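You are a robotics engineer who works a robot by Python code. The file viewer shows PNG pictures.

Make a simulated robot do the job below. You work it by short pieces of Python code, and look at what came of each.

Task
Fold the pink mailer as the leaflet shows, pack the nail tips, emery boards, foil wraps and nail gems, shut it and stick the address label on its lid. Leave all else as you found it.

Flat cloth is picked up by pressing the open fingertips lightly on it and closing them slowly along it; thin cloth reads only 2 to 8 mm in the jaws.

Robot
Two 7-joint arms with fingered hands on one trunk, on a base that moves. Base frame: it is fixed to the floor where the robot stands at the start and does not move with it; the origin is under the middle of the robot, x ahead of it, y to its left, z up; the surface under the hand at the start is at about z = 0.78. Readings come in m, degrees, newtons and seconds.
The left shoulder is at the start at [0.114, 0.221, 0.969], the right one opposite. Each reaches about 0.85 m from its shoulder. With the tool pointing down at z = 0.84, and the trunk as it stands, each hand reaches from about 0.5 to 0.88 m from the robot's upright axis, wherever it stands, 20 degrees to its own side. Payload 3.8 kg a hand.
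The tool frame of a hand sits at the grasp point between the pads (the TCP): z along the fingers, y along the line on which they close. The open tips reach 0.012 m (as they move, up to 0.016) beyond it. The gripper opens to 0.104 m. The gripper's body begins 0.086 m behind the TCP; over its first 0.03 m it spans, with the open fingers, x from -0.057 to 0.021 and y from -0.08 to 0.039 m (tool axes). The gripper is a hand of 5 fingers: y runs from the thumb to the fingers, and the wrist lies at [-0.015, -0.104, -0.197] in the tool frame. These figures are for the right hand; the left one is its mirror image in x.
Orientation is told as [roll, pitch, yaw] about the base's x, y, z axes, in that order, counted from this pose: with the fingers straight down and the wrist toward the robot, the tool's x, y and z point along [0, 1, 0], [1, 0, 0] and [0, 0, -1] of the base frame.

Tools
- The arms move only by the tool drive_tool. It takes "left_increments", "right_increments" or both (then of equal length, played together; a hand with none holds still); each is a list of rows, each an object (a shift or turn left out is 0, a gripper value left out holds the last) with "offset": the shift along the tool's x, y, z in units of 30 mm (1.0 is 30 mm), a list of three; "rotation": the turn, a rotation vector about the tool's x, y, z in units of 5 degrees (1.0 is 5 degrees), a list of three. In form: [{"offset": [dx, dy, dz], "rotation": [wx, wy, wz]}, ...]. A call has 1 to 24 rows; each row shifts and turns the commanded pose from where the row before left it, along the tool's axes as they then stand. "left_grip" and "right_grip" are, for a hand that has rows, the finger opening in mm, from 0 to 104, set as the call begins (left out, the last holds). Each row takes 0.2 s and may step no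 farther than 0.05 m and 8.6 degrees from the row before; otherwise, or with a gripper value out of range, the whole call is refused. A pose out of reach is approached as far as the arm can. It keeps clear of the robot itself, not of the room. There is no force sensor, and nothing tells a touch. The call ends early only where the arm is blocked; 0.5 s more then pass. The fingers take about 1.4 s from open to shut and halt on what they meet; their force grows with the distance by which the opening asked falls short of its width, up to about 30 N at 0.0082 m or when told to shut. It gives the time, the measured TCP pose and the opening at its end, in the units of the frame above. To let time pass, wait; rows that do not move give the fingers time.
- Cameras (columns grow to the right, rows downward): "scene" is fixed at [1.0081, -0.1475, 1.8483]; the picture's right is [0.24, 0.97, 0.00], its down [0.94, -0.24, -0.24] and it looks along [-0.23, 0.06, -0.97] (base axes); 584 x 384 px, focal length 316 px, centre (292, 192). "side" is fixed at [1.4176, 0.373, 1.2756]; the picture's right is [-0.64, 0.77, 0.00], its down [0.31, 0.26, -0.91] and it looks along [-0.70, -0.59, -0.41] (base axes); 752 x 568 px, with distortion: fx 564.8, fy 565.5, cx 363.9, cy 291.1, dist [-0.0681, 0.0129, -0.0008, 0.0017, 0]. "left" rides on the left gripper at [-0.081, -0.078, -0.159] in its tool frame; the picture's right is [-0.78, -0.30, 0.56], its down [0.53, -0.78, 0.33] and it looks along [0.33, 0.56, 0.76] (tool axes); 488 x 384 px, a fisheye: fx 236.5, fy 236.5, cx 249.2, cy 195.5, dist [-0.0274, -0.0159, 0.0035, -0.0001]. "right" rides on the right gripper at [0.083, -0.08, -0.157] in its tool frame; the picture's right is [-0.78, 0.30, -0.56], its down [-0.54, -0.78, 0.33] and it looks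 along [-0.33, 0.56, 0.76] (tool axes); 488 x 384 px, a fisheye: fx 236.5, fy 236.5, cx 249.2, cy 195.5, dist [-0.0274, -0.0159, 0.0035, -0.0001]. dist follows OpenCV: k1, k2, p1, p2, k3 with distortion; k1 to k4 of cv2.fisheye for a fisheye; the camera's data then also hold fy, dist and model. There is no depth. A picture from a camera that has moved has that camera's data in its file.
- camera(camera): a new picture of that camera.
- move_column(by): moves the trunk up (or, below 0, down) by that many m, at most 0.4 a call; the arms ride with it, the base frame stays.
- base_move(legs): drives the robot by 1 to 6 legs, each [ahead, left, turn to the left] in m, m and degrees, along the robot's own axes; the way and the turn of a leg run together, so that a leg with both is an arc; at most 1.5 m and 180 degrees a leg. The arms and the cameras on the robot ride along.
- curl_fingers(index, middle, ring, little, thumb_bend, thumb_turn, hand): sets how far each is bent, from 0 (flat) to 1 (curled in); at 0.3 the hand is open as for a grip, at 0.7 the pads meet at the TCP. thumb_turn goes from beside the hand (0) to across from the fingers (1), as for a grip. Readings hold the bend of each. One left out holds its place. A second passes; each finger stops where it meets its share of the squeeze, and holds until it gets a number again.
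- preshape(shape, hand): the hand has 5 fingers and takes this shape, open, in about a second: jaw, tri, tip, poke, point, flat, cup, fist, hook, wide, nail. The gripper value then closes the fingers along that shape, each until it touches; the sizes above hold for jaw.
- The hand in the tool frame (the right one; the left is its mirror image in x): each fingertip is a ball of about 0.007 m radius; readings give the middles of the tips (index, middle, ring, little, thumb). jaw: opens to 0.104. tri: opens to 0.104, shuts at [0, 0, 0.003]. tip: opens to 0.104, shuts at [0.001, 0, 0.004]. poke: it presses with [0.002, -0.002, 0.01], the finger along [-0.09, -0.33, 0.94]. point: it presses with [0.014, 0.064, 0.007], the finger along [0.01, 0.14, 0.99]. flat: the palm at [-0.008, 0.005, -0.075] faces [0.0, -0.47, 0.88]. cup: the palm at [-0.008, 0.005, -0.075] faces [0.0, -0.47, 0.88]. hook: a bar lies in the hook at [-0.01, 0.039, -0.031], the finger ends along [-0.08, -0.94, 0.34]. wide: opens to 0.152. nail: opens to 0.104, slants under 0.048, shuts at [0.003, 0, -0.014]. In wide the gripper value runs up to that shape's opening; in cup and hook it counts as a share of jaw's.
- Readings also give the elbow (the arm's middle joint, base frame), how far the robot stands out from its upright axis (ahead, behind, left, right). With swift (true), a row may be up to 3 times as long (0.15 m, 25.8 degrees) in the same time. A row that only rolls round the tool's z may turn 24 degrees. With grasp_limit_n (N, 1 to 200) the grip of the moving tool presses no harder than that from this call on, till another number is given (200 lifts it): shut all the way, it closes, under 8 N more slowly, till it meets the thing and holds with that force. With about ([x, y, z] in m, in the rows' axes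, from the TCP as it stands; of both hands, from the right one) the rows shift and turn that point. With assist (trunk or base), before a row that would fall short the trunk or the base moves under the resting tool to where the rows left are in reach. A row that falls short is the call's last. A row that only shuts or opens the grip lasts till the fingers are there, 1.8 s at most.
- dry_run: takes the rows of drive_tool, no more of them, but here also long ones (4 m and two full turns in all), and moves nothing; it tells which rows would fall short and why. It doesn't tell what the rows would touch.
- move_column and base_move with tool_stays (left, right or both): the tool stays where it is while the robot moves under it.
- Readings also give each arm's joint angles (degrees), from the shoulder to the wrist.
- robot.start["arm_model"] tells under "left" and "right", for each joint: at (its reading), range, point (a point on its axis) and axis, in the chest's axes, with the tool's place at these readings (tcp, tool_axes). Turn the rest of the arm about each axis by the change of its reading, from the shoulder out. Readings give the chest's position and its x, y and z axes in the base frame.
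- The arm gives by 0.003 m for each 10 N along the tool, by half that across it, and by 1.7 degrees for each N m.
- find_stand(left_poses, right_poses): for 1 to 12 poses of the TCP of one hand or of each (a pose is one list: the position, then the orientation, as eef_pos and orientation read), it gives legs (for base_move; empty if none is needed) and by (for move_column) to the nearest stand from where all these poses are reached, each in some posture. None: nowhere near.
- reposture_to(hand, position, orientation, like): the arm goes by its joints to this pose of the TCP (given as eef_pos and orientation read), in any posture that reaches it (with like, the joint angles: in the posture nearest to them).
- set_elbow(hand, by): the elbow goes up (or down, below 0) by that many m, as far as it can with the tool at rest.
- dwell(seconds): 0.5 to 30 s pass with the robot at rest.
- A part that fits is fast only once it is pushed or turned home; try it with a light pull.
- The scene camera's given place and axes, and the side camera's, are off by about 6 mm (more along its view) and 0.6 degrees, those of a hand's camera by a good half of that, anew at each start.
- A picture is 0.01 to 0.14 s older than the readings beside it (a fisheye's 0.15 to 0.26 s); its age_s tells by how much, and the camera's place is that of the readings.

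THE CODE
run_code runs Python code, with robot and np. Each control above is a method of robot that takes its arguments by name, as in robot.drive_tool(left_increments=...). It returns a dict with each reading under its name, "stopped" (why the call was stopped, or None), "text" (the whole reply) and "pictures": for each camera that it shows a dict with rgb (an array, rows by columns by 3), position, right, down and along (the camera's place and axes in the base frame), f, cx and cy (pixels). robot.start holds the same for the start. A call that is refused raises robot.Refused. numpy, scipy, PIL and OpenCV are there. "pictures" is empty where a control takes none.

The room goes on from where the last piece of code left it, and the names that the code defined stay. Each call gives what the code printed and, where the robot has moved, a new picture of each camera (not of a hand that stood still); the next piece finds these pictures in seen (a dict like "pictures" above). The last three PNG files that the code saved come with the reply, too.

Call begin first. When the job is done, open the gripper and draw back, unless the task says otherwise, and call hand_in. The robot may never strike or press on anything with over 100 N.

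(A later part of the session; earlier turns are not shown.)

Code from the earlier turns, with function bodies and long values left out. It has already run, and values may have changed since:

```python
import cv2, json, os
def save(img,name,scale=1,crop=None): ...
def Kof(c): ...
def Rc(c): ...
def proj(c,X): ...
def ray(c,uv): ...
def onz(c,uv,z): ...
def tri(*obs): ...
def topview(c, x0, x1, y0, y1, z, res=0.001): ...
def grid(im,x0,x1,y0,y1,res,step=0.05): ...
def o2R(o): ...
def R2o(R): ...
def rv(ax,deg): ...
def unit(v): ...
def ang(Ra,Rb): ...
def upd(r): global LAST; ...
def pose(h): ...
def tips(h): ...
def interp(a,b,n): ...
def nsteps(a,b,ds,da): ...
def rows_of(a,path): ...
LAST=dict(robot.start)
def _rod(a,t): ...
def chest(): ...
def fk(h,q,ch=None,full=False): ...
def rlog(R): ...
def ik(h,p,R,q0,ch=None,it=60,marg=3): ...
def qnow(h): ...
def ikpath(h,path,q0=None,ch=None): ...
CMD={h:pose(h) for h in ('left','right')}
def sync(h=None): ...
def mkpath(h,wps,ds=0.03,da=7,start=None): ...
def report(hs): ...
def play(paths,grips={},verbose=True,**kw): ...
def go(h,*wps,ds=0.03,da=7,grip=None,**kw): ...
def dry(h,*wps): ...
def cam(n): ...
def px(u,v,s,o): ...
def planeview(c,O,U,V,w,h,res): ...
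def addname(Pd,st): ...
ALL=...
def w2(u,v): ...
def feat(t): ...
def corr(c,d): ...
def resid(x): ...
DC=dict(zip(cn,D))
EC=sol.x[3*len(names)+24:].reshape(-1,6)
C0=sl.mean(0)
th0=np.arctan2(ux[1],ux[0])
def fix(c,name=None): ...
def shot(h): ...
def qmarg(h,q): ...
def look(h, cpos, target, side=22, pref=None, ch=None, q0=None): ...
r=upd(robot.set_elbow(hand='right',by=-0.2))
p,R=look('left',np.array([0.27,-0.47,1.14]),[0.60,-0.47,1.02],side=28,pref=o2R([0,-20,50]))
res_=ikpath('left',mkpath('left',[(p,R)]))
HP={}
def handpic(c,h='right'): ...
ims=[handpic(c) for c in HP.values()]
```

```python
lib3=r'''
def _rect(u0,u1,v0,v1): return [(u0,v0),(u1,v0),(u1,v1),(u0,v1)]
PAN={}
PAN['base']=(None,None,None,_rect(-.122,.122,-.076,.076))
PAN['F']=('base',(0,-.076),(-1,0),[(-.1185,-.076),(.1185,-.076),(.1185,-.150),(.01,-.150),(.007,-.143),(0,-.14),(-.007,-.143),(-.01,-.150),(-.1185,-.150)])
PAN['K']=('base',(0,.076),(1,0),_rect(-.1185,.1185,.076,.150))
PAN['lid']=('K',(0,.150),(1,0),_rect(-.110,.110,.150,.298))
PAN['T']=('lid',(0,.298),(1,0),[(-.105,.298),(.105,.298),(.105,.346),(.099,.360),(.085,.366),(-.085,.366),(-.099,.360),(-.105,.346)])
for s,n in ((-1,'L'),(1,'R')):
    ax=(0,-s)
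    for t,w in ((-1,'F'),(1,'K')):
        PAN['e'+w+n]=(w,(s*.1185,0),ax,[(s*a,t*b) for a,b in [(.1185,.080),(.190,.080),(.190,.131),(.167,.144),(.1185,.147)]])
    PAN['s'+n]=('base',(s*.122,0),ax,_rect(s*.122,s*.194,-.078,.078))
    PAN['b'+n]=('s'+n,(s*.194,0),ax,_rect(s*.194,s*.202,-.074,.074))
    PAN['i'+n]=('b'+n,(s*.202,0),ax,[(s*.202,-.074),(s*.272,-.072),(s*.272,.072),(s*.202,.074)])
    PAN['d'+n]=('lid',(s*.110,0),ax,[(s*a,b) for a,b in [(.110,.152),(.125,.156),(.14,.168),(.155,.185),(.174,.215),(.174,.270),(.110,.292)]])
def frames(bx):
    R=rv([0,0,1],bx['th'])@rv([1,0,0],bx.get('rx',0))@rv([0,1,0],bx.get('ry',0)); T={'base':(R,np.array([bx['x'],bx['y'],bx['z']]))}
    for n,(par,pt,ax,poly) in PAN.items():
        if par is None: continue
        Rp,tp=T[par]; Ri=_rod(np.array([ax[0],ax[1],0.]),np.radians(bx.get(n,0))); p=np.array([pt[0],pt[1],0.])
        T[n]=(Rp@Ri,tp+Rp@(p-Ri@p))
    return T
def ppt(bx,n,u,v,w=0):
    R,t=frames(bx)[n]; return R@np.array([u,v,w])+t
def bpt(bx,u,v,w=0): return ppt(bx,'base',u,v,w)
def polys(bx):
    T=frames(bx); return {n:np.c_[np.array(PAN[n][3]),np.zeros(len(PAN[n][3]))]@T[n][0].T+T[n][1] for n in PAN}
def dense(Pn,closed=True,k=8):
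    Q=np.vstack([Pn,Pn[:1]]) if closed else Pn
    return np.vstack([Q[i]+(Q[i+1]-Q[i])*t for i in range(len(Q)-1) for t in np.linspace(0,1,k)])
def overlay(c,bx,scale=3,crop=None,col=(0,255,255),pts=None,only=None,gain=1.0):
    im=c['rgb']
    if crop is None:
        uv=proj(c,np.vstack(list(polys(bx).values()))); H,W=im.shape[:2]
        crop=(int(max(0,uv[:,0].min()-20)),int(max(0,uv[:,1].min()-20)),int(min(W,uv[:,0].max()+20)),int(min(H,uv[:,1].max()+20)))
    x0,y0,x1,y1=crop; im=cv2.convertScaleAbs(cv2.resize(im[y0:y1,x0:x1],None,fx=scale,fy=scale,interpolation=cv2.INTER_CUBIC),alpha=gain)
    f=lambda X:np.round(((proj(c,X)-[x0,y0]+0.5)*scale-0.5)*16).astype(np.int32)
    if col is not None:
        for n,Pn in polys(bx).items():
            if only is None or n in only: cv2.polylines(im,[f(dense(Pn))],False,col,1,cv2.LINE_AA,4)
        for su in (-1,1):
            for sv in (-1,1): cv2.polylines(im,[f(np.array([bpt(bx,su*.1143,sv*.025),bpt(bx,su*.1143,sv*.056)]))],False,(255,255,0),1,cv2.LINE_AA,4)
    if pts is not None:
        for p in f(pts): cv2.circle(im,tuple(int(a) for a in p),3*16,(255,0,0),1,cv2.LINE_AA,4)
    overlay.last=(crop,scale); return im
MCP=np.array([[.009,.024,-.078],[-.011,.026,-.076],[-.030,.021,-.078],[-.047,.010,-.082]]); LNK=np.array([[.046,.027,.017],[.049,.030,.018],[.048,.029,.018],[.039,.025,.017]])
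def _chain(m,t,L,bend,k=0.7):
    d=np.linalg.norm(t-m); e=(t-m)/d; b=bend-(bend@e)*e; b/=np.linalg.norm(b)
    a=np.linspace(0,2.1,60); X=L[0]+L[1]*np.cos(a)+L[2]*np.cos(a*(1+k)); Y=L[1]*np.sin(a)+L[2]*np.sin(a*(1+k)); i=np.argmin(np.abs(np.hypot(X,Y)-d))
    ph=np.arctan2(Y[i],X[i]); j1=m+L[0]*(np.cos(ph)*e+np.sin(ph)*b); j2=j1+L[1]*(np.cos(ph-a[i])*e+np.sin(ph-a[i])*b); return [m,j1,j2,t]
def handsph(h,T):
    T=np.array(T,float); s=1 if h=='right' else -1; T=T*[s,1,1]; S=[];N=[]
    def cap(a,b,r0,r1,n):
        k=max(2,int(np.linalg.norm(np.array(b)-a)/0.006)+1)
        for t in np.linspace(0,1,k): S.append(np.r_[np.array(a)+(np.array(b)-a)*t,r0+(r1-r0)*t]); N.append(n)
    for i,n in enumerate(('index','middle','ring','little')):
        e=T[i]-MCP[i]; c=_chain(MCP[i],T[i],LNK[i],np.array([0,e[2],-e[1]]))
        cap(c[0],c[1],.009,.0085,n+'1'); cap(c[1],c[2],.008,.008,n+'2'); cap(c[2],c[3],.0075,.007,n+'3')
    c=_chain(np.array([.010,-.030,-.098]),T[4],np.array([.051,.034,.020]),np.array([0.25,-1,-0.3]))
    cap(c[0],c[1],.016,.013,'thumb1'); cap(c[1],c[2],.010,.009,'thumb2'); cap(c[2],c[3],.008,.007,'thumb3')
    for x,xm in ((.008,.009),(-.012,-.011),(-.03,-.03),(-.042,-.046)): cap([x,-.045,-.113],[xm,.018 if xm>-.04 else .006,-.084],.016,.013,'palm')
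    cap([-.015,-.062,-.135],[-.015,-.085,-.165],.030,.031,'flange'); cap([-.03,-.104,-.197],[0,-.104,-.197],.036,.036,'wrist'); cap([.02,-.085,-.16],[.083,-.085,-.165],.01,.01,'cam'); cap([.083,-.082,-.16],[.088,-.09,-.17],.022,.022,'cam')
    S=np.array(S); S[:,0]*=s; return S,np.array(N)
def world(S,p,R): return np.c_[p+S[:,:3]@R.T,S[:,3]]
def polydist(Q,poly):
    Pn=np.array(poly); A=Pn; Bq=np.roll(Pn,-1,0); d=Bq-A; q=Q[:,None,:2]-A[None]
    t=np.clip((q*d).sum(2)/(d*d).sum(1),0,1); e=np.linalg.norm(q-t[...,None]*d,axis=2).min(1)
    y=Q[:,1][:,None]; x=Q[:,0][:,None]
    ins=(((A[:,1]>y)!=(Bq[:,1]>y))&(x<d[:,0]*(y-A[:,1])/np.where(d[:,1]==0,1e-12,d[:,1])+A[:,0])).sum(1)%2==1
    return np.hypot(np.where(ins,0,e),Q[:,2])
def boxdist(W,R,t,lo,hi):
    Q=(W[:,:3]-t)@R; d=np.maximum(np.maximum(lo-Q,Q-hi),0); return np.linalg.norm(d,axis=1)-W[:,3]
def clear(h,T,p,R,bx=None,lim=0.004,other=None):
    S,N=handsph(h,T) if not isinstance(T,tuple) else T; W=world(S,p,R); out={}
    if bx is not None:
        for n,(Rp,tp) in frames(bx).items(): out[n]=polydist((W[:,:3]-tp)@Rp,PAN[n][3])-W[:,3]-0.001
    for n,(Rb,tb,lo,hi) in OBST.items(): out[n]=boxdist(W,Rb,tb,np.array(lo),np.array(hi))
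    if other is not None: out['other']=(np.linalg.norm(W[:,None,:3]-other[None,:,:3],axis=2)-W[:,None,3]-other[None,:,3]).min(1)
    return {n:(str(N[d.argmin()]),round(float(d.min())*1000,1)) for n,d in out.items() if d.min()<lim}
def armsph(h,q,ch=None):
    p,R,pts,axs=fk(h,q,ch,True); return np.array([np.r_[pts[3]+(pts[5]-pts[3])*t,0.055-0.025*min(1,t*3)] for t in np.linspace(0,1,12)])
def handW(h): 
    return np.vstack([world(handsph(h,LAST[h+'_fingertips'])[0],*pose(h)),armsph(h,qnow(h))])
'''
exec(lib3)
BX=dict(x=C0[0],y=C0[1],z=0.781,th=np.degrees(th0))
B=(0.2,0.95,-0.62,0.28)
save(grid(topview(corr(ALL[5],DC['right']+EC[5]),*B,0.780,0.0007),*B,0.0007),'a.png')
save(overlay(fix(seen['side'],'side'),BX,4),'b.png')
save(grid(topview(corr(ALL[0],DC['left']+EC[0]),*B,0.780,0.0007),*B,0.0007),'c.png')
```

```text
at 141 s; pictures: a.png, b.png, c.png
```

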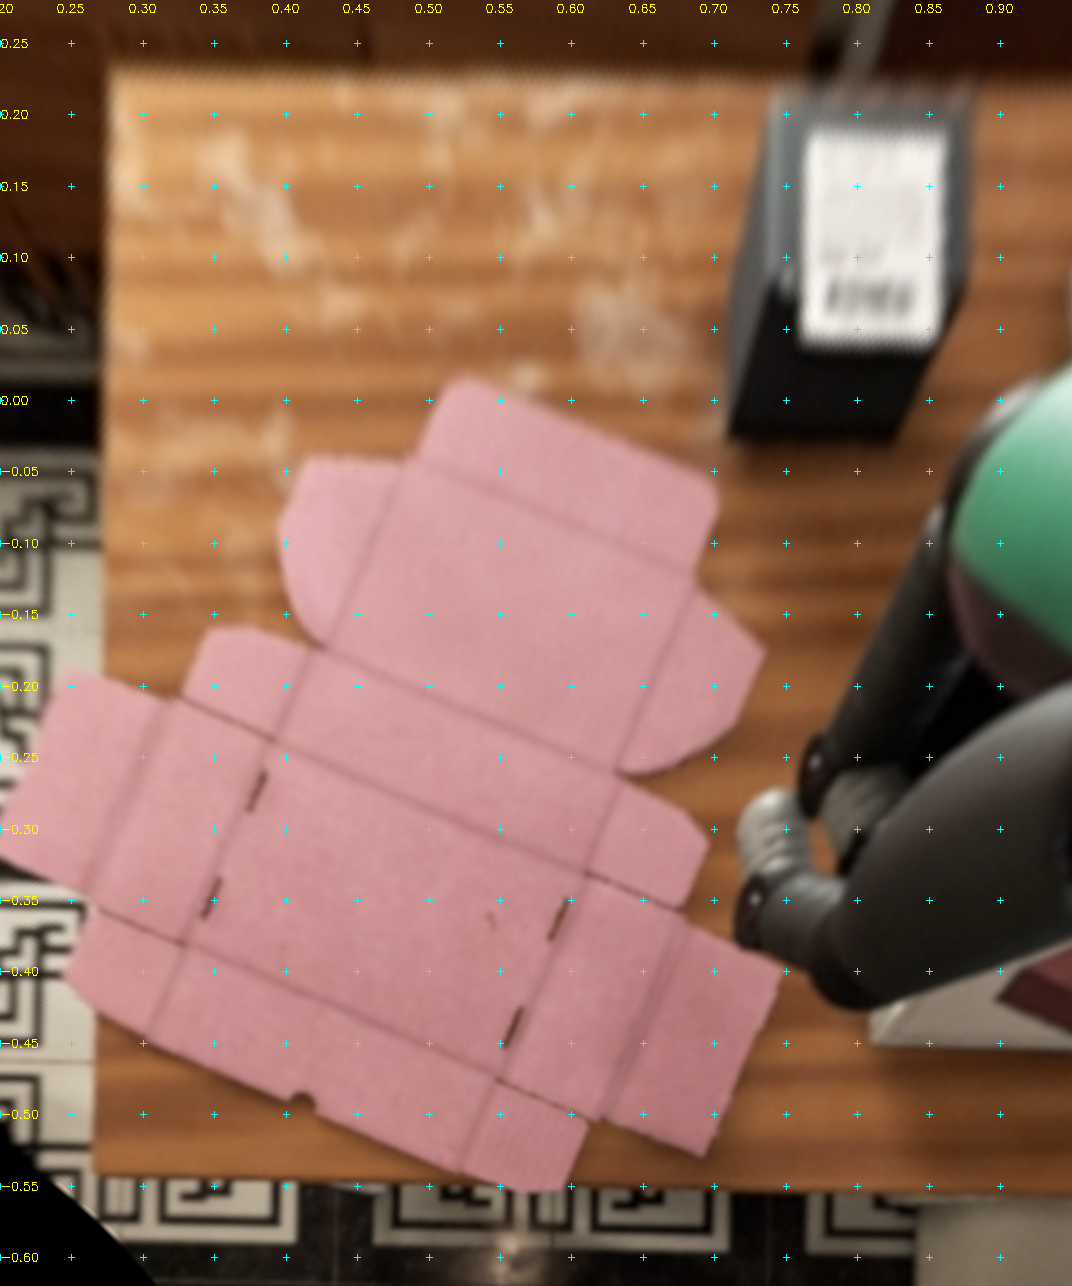

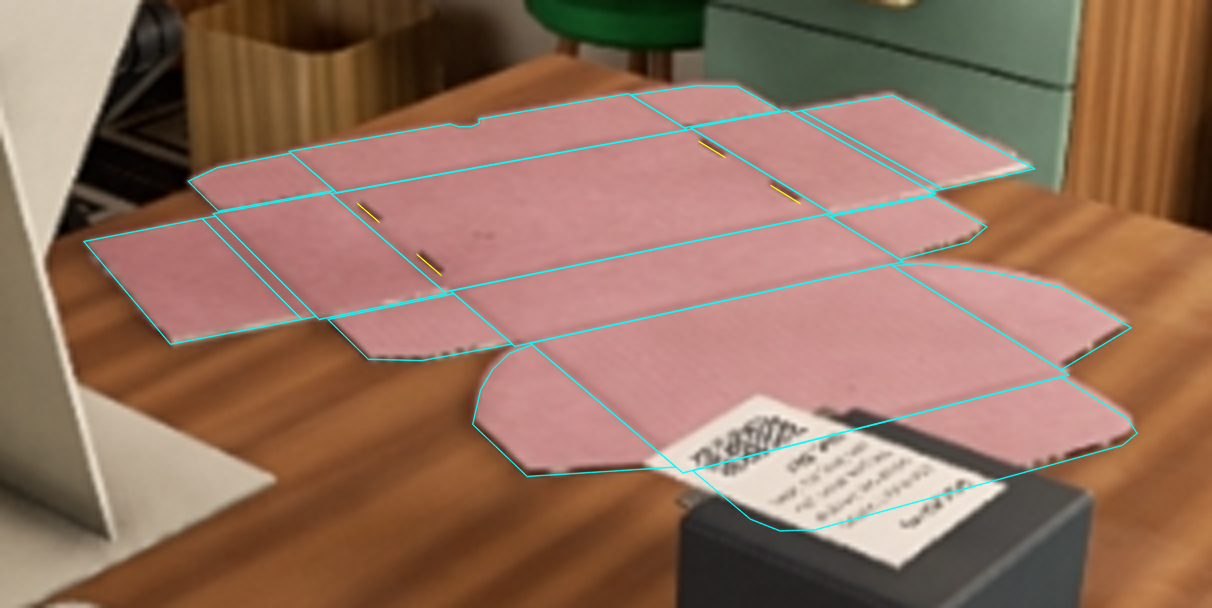

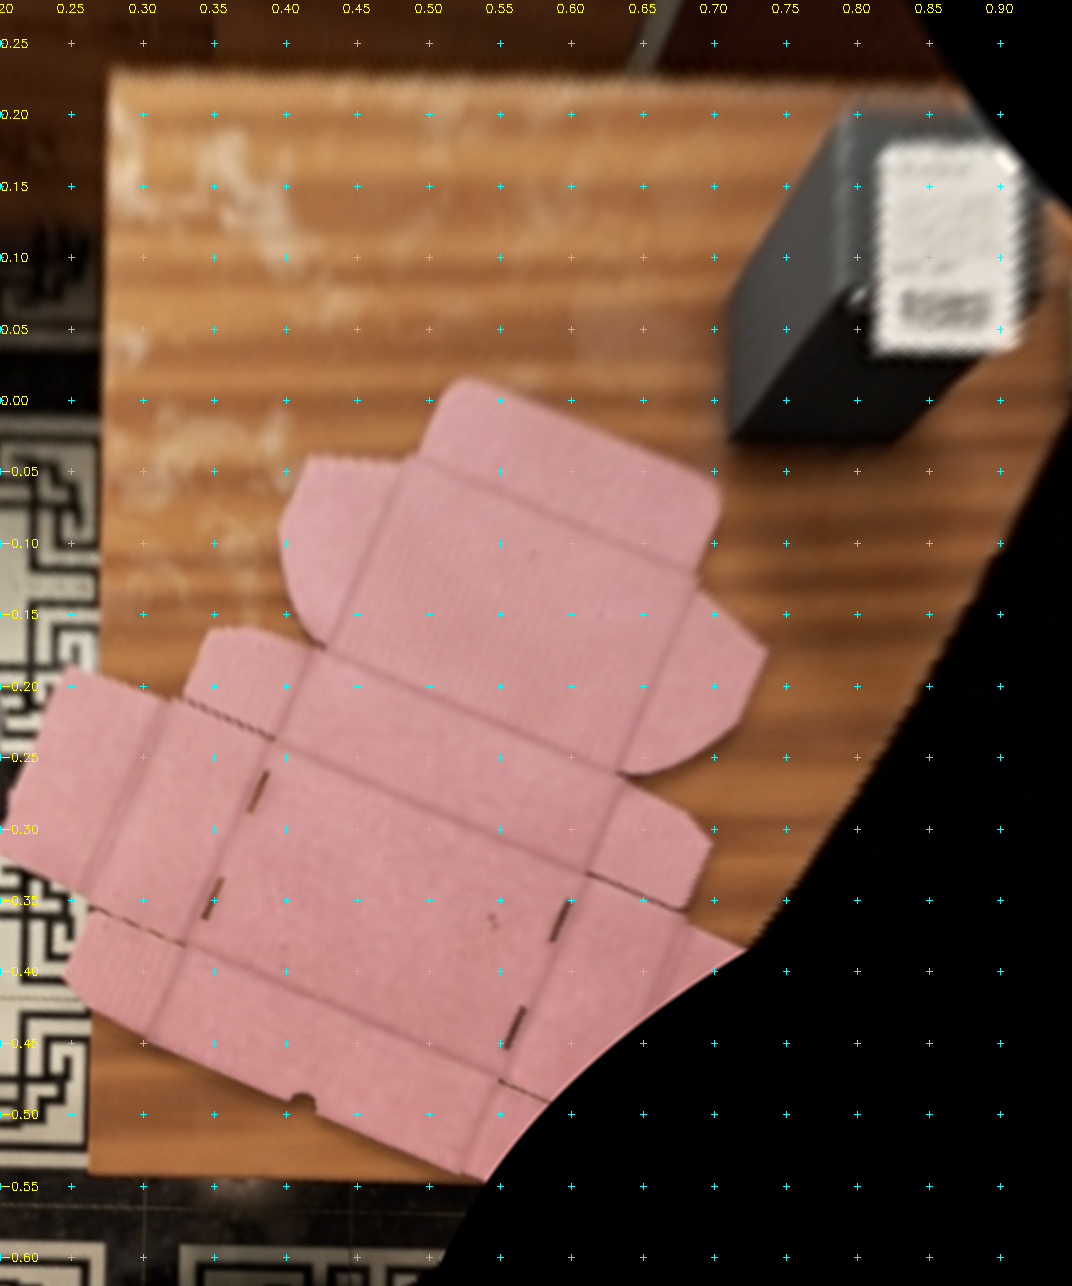

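```python
TZ=0.780
RT=rv([0,0,1],-1.2); TC=np.array([0.262,-0.541,0])
OBST={'table':(RT,TC,[0,0,0],[1.10,0.77,TZ]),
      'leaflet':(RT@rv([1,0,0],-30),np.array([0.811,-0.455,0.783]),[0,-0.002,0],[0.42,0.01,0.30]),
      'leafbase':(RT,np.array([0.811,-0.455,TZ]),[0,0,0],[0.42,0.2,0.006]),
      'disp':(RT,np.array([0.711,-0.028,TZ]),[0,0,0],[0.118,0.11,0.075])}
SH={s:np.array(c['hands']['right'][1]) for s,c in HP.items()}
def shp(h,s): return SH[s]*([1,1,1] if h=='right' else [-1,1,1])
def chest_at(x,y,hd,cz=None):
    t,R=chest(); bx,by,bh=LAST['robot x, y, heading']; Rb=rv([0,0,1],bh); t=Rb.T@(t-[bx,by,0]); R=Rb.T@R
    if cz is not None:
        f=(cz-0.9837)/(1.151-0.9837); t=np.array([0.0783+(0.013-0.0783)*f,0,cz]); R=rv([0,1,0],21.6+(8.2-21.6)*f)
    Rn=rv([0,0,1],hd); return Rn@t+[x,y,0],Rn@R
QN=np.radians([70,30,-45,85,60,-65,25])
def feas(h,poses,ch=None,q0=None):
    ch=chest() if ch is None else ch
    q=QN if q0 is None else q0; a=fk(h,q,ch); out=[]
    for b in poses:
        for c in interp(a,b,nsteps(a,b,0.08,20)): q,ep,er=ik(h,c[0],c[1],q,ch,it=30)
        a=b; out.append((q,ep+er*0.004))
    return out
def fstr(o): return 'err %.3f marg %.0f q %s'%(max(e for q,e in o),min(qmarg('left',q) for q,e in o),' '.join(str(np.round(np.degrees(q)).astype(int)) for q,e in (o[0],o[-1])))
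def tipto(X,R,t): return np.array(X)-R@np.array(t),R
BT=dict(x=0.353,y=-0.481,z=0.781,th=-1.2)
for st in ((0.42,-1.045,90,None),(0.36,-1.15,90,None),(0.36,-1.15,90,1.03),(0.25,-1.15,80,1.05),(0.15,-1.12,70,1.05),(0.36,-1.22,90,1.03)):
    ch=chest_at(*st); print(st)
    print('  L hold',fstr(feas('left',[(bpt(BX,0,0.015,0.011),o2R([0,0,-8])),(bpt(BT,0,0.015,0.011),o2R([0,0,14]))],ch)))
    for yaw in (100,130):
        R=o2R([0,-28,yaw]); print('  R front',yaw,fstr(feas('right',[tipto(bpt(BT,0.04,-0.135,-0.02),R,SH['flat'][1]),tipto(bpt(BT,0.04,-0.05,0.06),R,SH['flat'][1])],ch)))
    R=o2R([0,-28,10]); print('  L back',fstr(feas('left',[tipto(bpt(BT,-0.10,0.13,-0.02),R,shp('left','flat')[1]),tipto(bpt(BT,-0.10,0.05,0.06),R,shp('left','flat')[1])],ch)))
    print('  R hold',fstr(feas('right',[(bpt(BT,0.03,-0.01,0.011),o2R([0,0,165]))],ch)))
```

```text
(0.42, -1.045, 90, None)
  L hold err 0.109 marg 19 q [ 75  -4 -57  25  84 -73 -81] [ 61  27 -56  71  82 -65 -48]
  R front 100 err 0.000 marg 25 q [  8  28 -71 113 -55 -64  81] [ 14  24 -60 119 -38 -64  63]
  R front 130 err 0.000 marg 23 q [ -2  42 -48 118 -24 -20  47] [ 24  48 -56 121   0 -29  42]
  L back err 0.090 marg 3 q [  66   19  -29    9  102  -82 -115] [  71   21  -25    5   97  -92 -113]
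  R hold err 0.000 marg 41 q [ 64  18 -64  73  74 -60 -34] [ 64  18 -64  73  74 -60 -34]
(0.36, -1.15, 90, None)
  L hold err 0.237 marg 15 q [ 74  -8 -59  25  81 -69 -77] [ 76   1 -58  25  86 -64 -66]
  R front 100 err 0.000 marg 35 q [ 15  32 -59 109 -41 -51  77] [ 27  30 -54 109 -21 -54  62]
  R front 130 err 0.000 marg 38 q [ 14  46 -47 106  13 -12  24] [ 40  49 -60 103  31 -17  23]
  L back err 0.179 marg 23 q [  62   16  -32   25  100  -75 -101] [ 66  19 -30  25 101 -81 -99]
  R hold err 0.000 marg 22 q [ 76   2 -54  24  84 -65 -67] [ 76   2 -54  24  84 -65 -67]
(0.36, -1.15, 90, 1.03)
  L hold err 0.170 marg 3 q [101 -17 -54   5  84 -76 -81] [104  -9 -51   5  85 -78 -68]
  R front 100 err 0.000 marg 9 q [ 30  41 -64 135 -30 -71  68] [ 42  33 -51 131  -9 -75  54]
  R front 130 err 0.000 marg 11 q [ 21  60 -40 133  12 -27  36] [ 49  59 -47 126  38 -34  26]
  L back err 0.092 marg 23 q [ 80  18 -30  25  99 -82 -94] [ 81  23 -27  33  99 -87 -86]
  R hold err 0.000 marg 41 q [ 87  20 -57  64  84 -74 -40] [ 87  20 -57  64  84 -74 -40]
(0.25, -1.15, 80, 1.05)
  L hold err 0.184 marg 17 q [ 91  -6 -57  25  81 -72 -66] [ 87  13 -58  52  80 -68 -38]
  R front 100 err 0.000 marg 12 q [ 23  49 -52 132 -20 -50  62] [ 42  42 -49 126   3 -57  50]
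  R front 130 err 0.000 marg 24 q [ 32  65 -48 120  61 -14  -8] [ 51  56 -48 112  73 -28 -13]
  L back err 0.049 marg 6 q [  83   16  -29    8  101  -76 -102] [ 63  31 -22  58  99 -75 -74]
  R hold err 0.000 marg 33 q [ 89  10 -57  44  88 -77 -60] [ 89  10 -57  44  88 -77 -60]
(0.15, -1.12, 70, 1.05)
  L hold err 0.165 marg 20 q [ 91  -3 -56  25  80 -69 -60] [ 84  20 -59  64  74 -65 -22]
  R front 100 err 0.000 marg 14 q [ 19  55 -42 130  -4 -33  50] [ 44  48 -47 124  18 -44  39]
  R front 130 err 0.000 marg 33 q [ 28  58 -35 111 102 -30 -55] [ 47  47 -36 102  91 -43 -40]
  L back err 0.000 marg 34 q [ 66  26 -24  36 101 -67 -87] [ 46  39 -17  82  97 -63 -59]
  R hold err 0.000 marg 24 q [ 93   1 -56  28  90 -83 -75] [ 93   1 -56  28  90 -83 -75]
(0.36, -1.22, 90, 1.03)
  L hold err 0.247 marg 16 q [ 94  -7 -57  25  81 -76 -72] [ 97   1 -55  25  84 -73 -60]
  R front 100 err 0.000 marg 19 q [ 38  37 -60 125 -20 -66  65] [ 52  31 -52 118  -2 -68  54]
  R front 130 err 0.000 marg 23 q [ 34  54 -44 121  29 -27  22] [ 57  50 -49 110  50 -34  12]
  L back err 0.159 marg 25 q [ 80  17 -32  27  99 -78 -92] [ 86  20 -31  27  99 -85 -88]
  R hold err 0.003 marg 9 q [102  -4 -52  11  85 -74 -67] [102  -4 -52  11  85 -74 -67]
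at 141 s; pictures: none, as the robot has not moved
```

```python
def drive_to(x,y,hd,**kw):
    bx,by,bh=LAST['robot x, y, heading']; d=rv([0,0,1],bh).T@np.array([x-bx,y-by,0]); dh=(hd-bh+180)%360-180
    legs=[]
    if np.hypot(d[0],d[1])>0.003: legs.append([float(d[0]),float(d[1]),0])
    if abs(dh)>1: legs.append([0,0,float(dh)])
    r=upd(robot.base_move(legs=legs,**kw)); sync(); print('base',LAST['robot x, y, heading'],r['stopped']); return r
def column(cz,**kw):
    r=upd(robot.move_column(by=float(cz-LAST['chest position'][2]),**kw)); sync(); print('chest',LAST['chest position'],r['stopped'])
ch=chest_at(0.36,-1.07,88,1.06)
print(fstr(feas('left',[(bpt(BX,-0.01,0.025,0.011),o2R([0,0,32])),(bpt(BT,-0.01,0.025,0.011),o2R([0,0,54]))],ch)))
R=o2R([0,-28,125]); print(fstr(feas('right',[tipto(bpt(BT,0.04,-0.135,-0.02),R,SH['flat'][1]),tipto(bpt(BT,0.04,-0.05,0.06),R,SH['flat'][1])],ch)))
play({'left':mkpath('left',[([0.36,-0.42,1.03],o2R([0,0,50]))]),'right':mkpath('right',[([0.66,-0.50,1.05],o2R([0,0,100]))])})
upd(robot.preshape(shape='jaw',hand='left')); upd(robot.preshape(shape='flat',hand='right'))
drive_to(0.36,-1.07,88); column(1.06)
go('left',(bpt(BX,-0.01,0.025,0.04),o2R([0,0,32])),grip=70)
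upd(robot.dwell(seconds=0.5)); print(tips('left'),LAST['left_fingertips'])
```

```text
err 0.163 marg 3 q [ 97 -17 -57   5  78 -56 -43] [ 99 -11 -59   5  72 -70 -24]
err 0.000 marg 5 q [  4  58 -43 139 -19 -31  54] [ 32  59 -47 137  13 -39  43]
  left pos [ 0.3607 -0.4211  1.0313] ori [ 0.  -0.3 50.1] err mm [ 0.7 -1.1  1.3] deg 0.3 open 0.0 q [105  32 -87  80  90 -61   8]
  right pos [ 0.6614 -0.5006  1.0504] ori [  0.2  -0.1 100.2] err mm [ 1.4 -0.6  0.4] deg 0.3 open 0.0398 q [  58   44  -20  110   52 -100   22]
base [0.3576, -1.0712, 87.8] None
chest [0.3604, -1.0172, 1.0504] None
  left pos [ 0.4543 -0.3425  0.8279] ori [-0.1  0.3 33.8] err mm [-16.8 -12.    6.9] deg 1.8 open 0.0712 q [102 -15 -56   9  76 -61 -38]
[[ 0.4931 -0.3239  0.8234]
 [ 0.484  -0.3103  0.8235]
 [ 0.4755 -0.2959  0.8275]
 [ 0.4686 -0.2813  0.8411]
 [ 0.4187 -0.367   0.8257]] [[-0.0059, 0.0423, 0.0045], [0.0104, 0.0423, 0.0044], [0.0272, 0.0432, 0.0004], [0.0431, 0.0455, -0.0132], [-0.0003, -0.0435, 0.0026]]
at 152 s; pictures: scene, right, left, side
```

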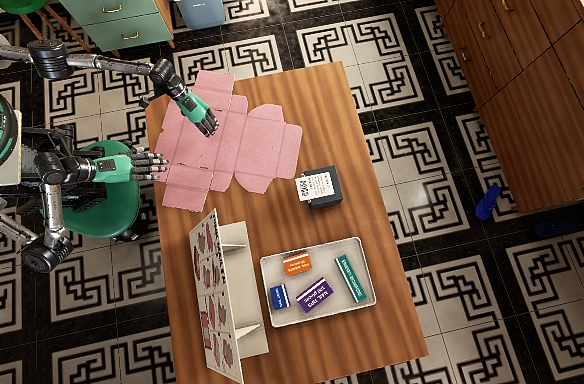

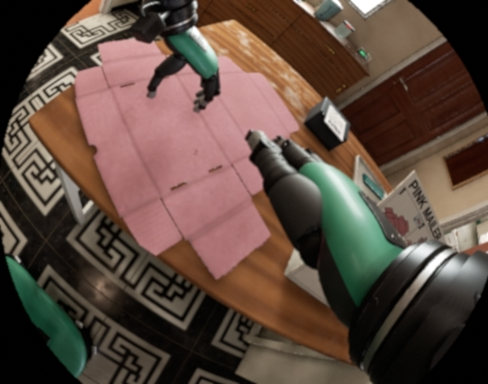

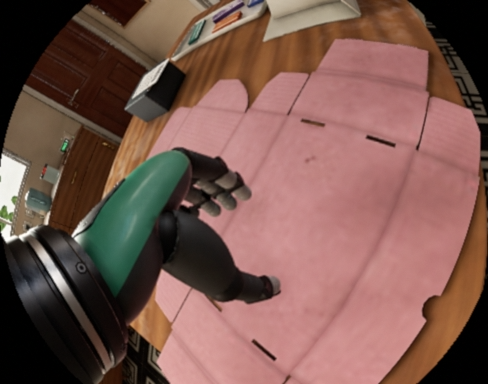

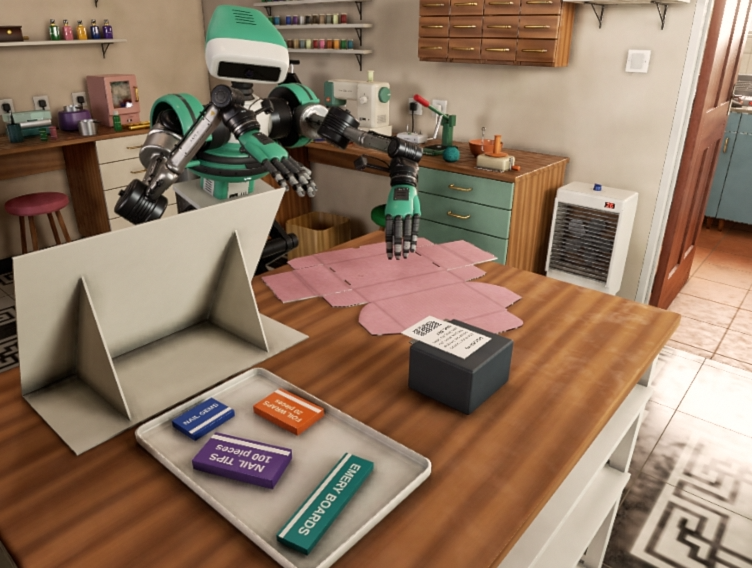

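```python
_play=play
def play(paths,grips={},verbose=True,check=True,**kw):
    if check:
        for h,p in paths.items():
            o=ikpath(h,p[::2]+p[-1:]); e=max(a+b*0.004 for q,a,b in o)
            if e>0.003: print('IK fail',h,[(np.round(np.degrees(q)).astype(int),round(a,3)) for q,a,b in o if a+b*0.004>0.003][:2]); raise RuntimeError('ik')
    return _play(paths,grips,verbose,**kw)
sync()
go('left',([0.42,-0.40,0.86],o2R([0,0,45])),check=False)
drive_to(0.34,-0.98,88)
go('left',(bpt(BX,-0.01,0.02,0.025),o2R([0,0,42])))
def probe(h,d,n,show=True):
    out=[]
    for i in range(n):
        go(h,(CMD[h][0]+np.array(d),None),verbose=False); p,R=pose(h); T=np.array(LAST[h+'_fingertips'])
        out.append((CMD[h][0].copy(),p,T)); 
        if show: print('cmd',CMD[h][0],'err',np.round((p-CMD[h][0])*1000,1),'tipz',np.round(tips(h)[:,2],4),'tool y,z',np.round(T[[0,1,4],1:].ravel()*1000,1))
    return out
o=probe('left',[0,0,-0.002],9)
```

```text
left pos [ 0.4205 -0.4002  0.8617] ori [ 0.1  0.2 44.8] err mm [ 0.5 -0.2  1.7] deg 0.3 open 0.0712 q [ 92  14 -63  70  64 -69   6]
base [0.342, -0.9784, 87.6] None
  left pos [ 0.468  -0.3361  0.8056] ori [-0.2  0.  42.1] err mm [-1.1 -1.  -0.4] deg 0.2 open 0.0712 q [ 87   7 -67  67  59 -64   9]
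cmd [ 0.4691 -0.3351  0.804 ] err [-0.7  0.7 -0.4] tipz [0.7991 0.7992 0.8031 0.8166 0.801 ] tool y,z [ 42.3   4.5  42.3   4.4 -43.5   2.6]
cmd [ 0.4691 -0.3351  0.802 ] err [ 0.5 -1.1 -1.4] tipz [0.7961 0.7962 0.8001 0.8136 0.798 ] tool y,z [ 42.3   4.5  42.3   4.4 -43.5   2.6]
cmd [ 0.4691 -0.3351  0.8   ] err [-0.8 -0.3 -0.8] tipz [0.7947 0.7948 0.7987 0.8122 0.7966] tool y,z [ 42.3   4.5  42.3   4.4 -43.5   2.6]
cmd [ 0.4691 -0.3351  0.798 ] err [ 0.1 -1.4  0.1] tipz [0.7936 0.7937 0.7976 0.8111 0.7955] tool y,z [ 42.3   4.5  42.3   4.4 -43.5   2.6]
cmd [ 0.4691 -0.3351  0.796 ] err [ 1.  -0.4 -0.5] tipz [0.791  0.7911 0.795  0.8085 0.7929] tool y,z [ 42.3   4.5  42.3   4.4 -43.5   2.6]
cmd [ 0.4691 -0.3351  0.794 ] err [ 0.2 -0.6  0.5] tipz [0.7901 0.7902 0.7941 0.8077 0.7918] tool y,z [ 42.3   4.5  42.3   4.4 -43.5   2.6]
cmd [ 0.4691 -0.3351  0.792 ] err [ 0.4 -0.4  2.4] tipz [0.7902 0.7903 0.7942 0.8078 0.7915] tool y,z [ 42.3   4.5  42.3   4.4 -43.5   2.6]
cmd [ 0.4691 -0.3351  0.79  ] err [ 0.7 -0.5  4.2] tipz [0.7901 0.7903 0.7941 0.8077 0.7906] tool y,z [ 42.3   4.5  41.3   4.2 -44.    3.2]
cmd [ 0.4691 -0.3351  0.788 ] err [ 0.2 -1.   5.9] tipz [0.7899 0.7903 0.794  0.8077 0.7904] tool y,z [ 42.3   4.5  42.4   4.1 -42.6   3. ]
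at 163 s; pictures: scene, right, left, side
```

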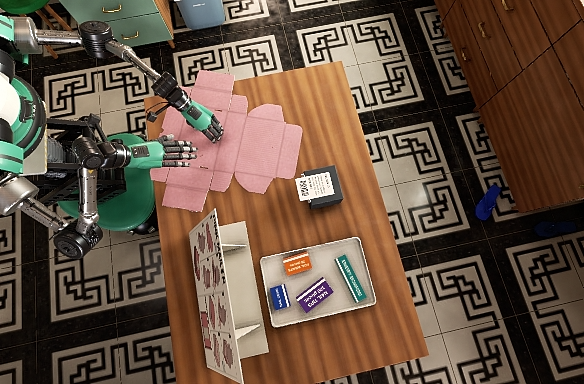

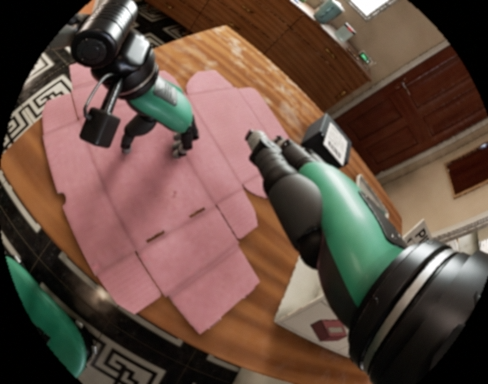

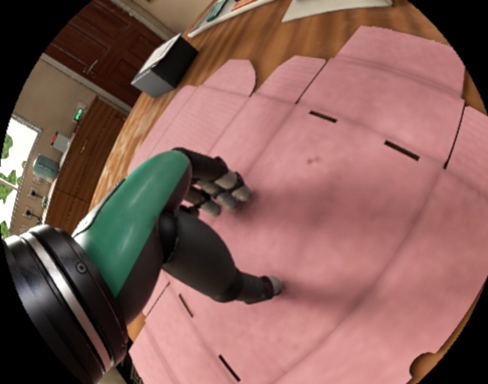

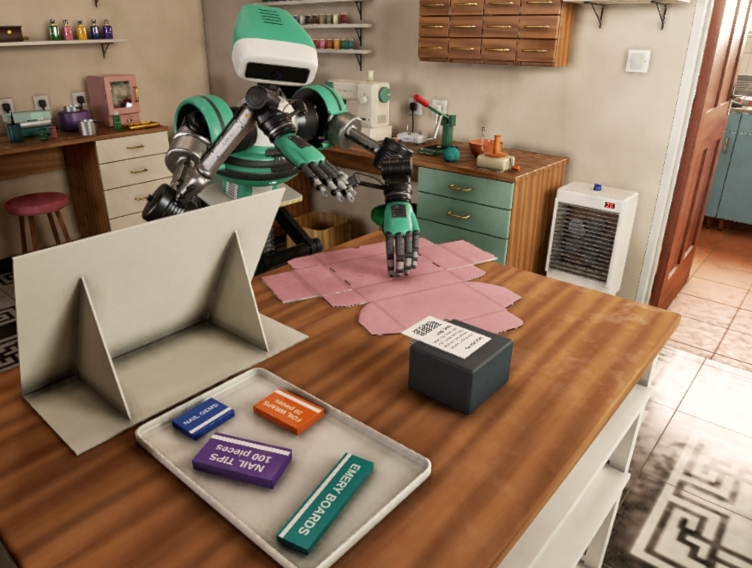

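```python
BX['z']=BT['z']=0.782
def rigid(b0,b1,pz):
    R=rv([0,0,1],b1['th']-b0['th']); c0=np.array([b0['x'],b0['y'],0]); c1=np.array([b1['x'],b1['y'],0])
    return c1+R@(pz[0]-c0),R@pz[1]
p,R=CMD['left']; R=R@rv([1,0,0],-0.9); print((R@np.array(LAST['left_fingertips']).T).T[:,2])
go('left',([p[0],p[1],0.7905],R))
Bh=dict(BX,x=(BX['x']+BT['x'])/2,y=(BX['y']+BT['y'])/2,th=-8)
go('left',rigid(BX,Bh,CMD['left']),ds=0.008,da=2)
print(tips('left'))
def views(bx,names=('scene','side','right'),fn='a.png',col=(0,255,255),H=620,only=None,pts=None):
    ims=[]
    for n in names:
        c=shot(n); views.c[n]=c
        im=overlay(c,bx,1,col=None); crop=overlay.last[0]; sc=min(H/im.shape[0],800/im.shape[1]); im=overlay(c,bx,sc,crop,col=col,only=only,pts=pts); views.m[n]=(crop,sc)
        ims.append(np.pad(im,((0,max(0,H+2-im.shape[0])),(0,4),(0,0)))[:H])
    save(np.hstack(ims),fn)
views.c={}; views.m={}
views(Bh,('scene','right'))
```

```text
[-0.0038 -0.0034  0.0003  0.0139 -0.0037]
  left pos [ 0.4682 -0.3349  0.7948] ori [ 0.  -0.6 42.2] err mm [-0.9  0.2  4.3] deg 0.4 open 0.0682 q [ 86   7 -67  67  58 -62   9]
  left pos [ 0.4054 -0.3992  0.795 ] ori [-0.1 -0.8 57.2] err mm [ 0.8 -1.2  4.5] deg 0.2 open 0.0704 q [ 80  23 -68  98  45 -72  38]
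[[ 0.4333 -0.3668  0.7911]
 [ 0.4195 -0.3569  0.7916]
 [ 0.4059 -0.3482  0.7952]
 [ 0.3937 -0.3378  0.8088]
 [ 0.3838 -0.4351  0.7906]]
at 166 s; pictures: scene, left, side, a.png
```

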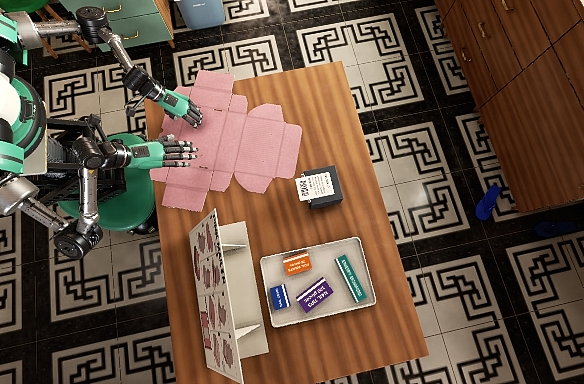

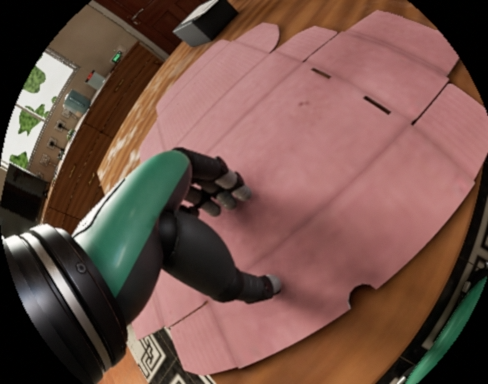

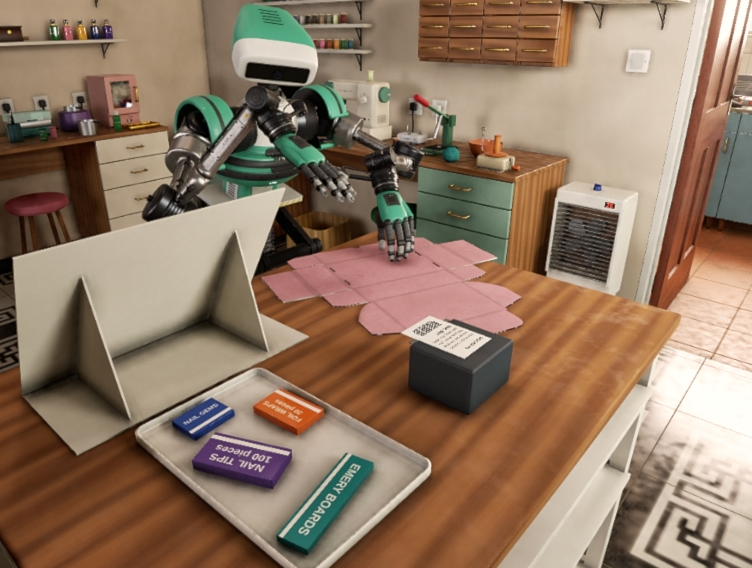

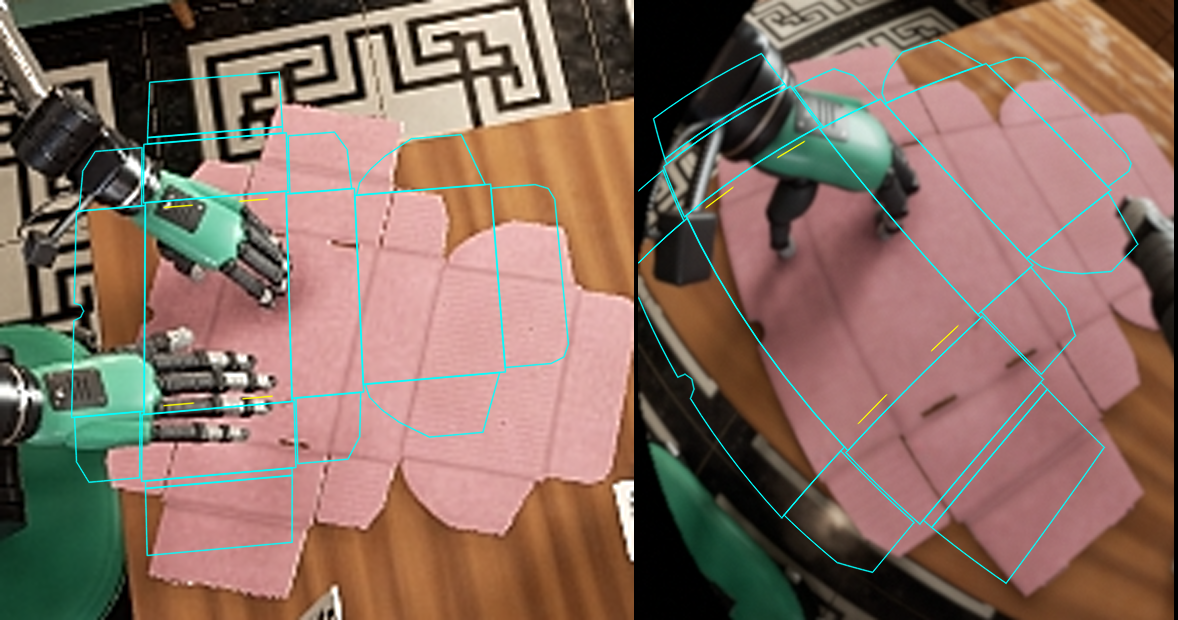

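```python
go('left',(CMD['left'][0]+[0,0,0.06],None))
upd(robot.preshape(shape='flat',hand='left')); upd(robot.dwell(seconds=1.0)); T=np.array(LAST['left_fingertips']); print(T)
R=o2R([0,0,45])
go('left',tipto(bpt(BX,0.0,0.02,0.04),R,T[1]),tipto(bpt(BX,0.0,0.02,0.013),R,T[1]))
o=probe('left',[0,0,-0.003],6)
```

```text
left pos [ 0.4052 -0.3997  0.8505] ori [ 0.  -0.9 57.2] err mm [ 0.6 -1.7  0. ] deg 0.1 open 0.0712 q [ 86  23 -66  99  50 -78  37]
[[-0.0116  0.0955 -0.024 ]
 [ 0.0109  0.1057 -0.0193]
 [ 0.0338  0.0971 -0.0242]
 [ 0.0544  0.073  -0.0325]
 [-0.0396  0.057  -0.047 ]]
  left pos [ 0.4117 -0.42    0.7746] ori [ 0.   0.2 44.8] err mm [ 0.4  1.5 -1.1] deg 0.3 open 0.0959 q [ 78  25 -69  99  51 -68  26]
cmd [ 0.4113 -0.4215  0.7727] err [-0.9 -0.7 -1.1] tipz [0.7953 0.7905 0.7955 0.8038 0.8184] tool y,z [ 95.5 -24.  105.7 -19.3  57.  -47. ]
cmd [ 0.4113 -0.4215  0.7697] err [-0.5 -0.8 -0.1] tipz [0.7934 0.7895 0.7936 0.802  0.8165] tool y,z [ 95.5 -24.  106.  -20.1  57.  -47. ]
cmd [ 0.4113 -0.4215  0.7667] err [0.3 0.5 0.7] tipz [0.7917 0.7883 0.792  0.8002 0.8145] tool y,z [ 95.5 -24.  106.5 -20.5  57.  -47. ]
cmd [ 0.4113 -0.4215  0.7637] err [-0.1  0.2  1.2] tipz [0.7901 0.7872 0.7902 0.7982 0.8127] tool y,z [ 95.5 -24.  107.7 -21.   57.  -47. ]
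cmd [ 0.4113 -0.4215  0.7607] err [-0.1  0.2  3.1] tipz [0.7894 0.787  0.7897 0.7977 0.8117] tool y,z [ 95.5 -24.  108.1 -21.3  57.  -47. ]
cmd [ 0.4113 -0.4215  0.7577] err [ 0.7 -0.9  3.8] tipz [0.7889 0.7883 0.7887 0.7963 0.81  ] tool y,z [ 95.9 -24.6 107.7 -23.6  57.  -47. ]
at 173 s; pictures: scene, left, side
```

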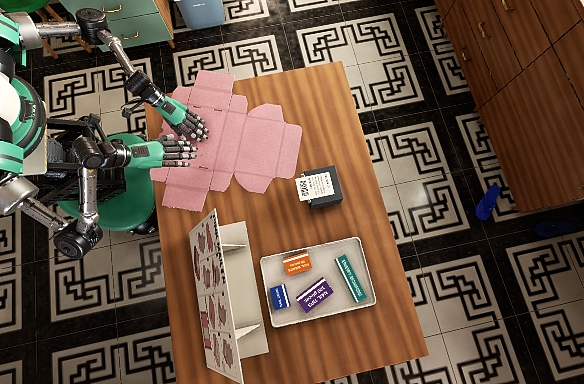

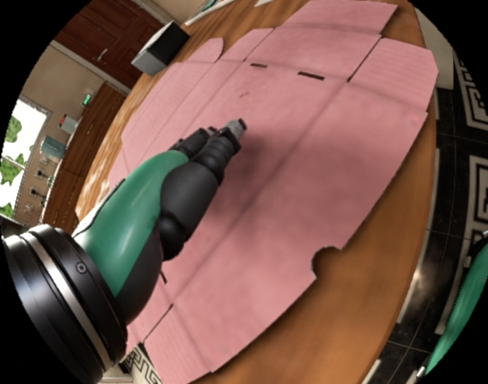

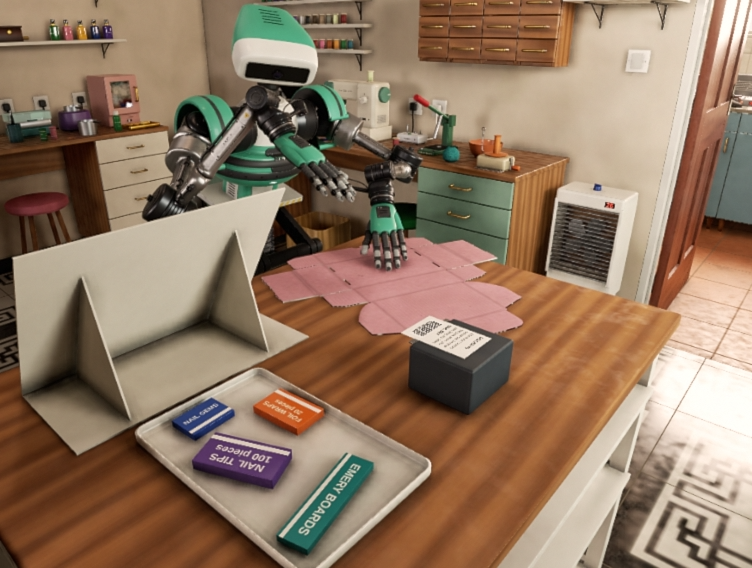

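```python
Bh=dict(BX,x=BX['x']-0.03,y=BX['y']-0.03,th=-15)
go('left',rigid(BX,Bh,CMD['left']),ds=0.008,da=1.5)
print(tips('left'))
views(Bh,('scene','right'))
```

```text
left pos [ 0.3919 -0.4587  0.7624] ori [ 0.  -1.9 52.8] err mm [1.  0.5 4.7] deg 1.9 open 0.0959 q [ 74  31 -70 111  41 -70  40]
[[ 0.4583 -0.3893  0.7905]
 [ 0.4484 -0.3676  0.7872]
 [ 0.4232 -0.3616  0.7898]
 [ 0.392  -0.3686  0.7973]
 [ 0.4569 -0.4385  0.8113]]
at 175 s; pictures: scene, left, side, a.png
```

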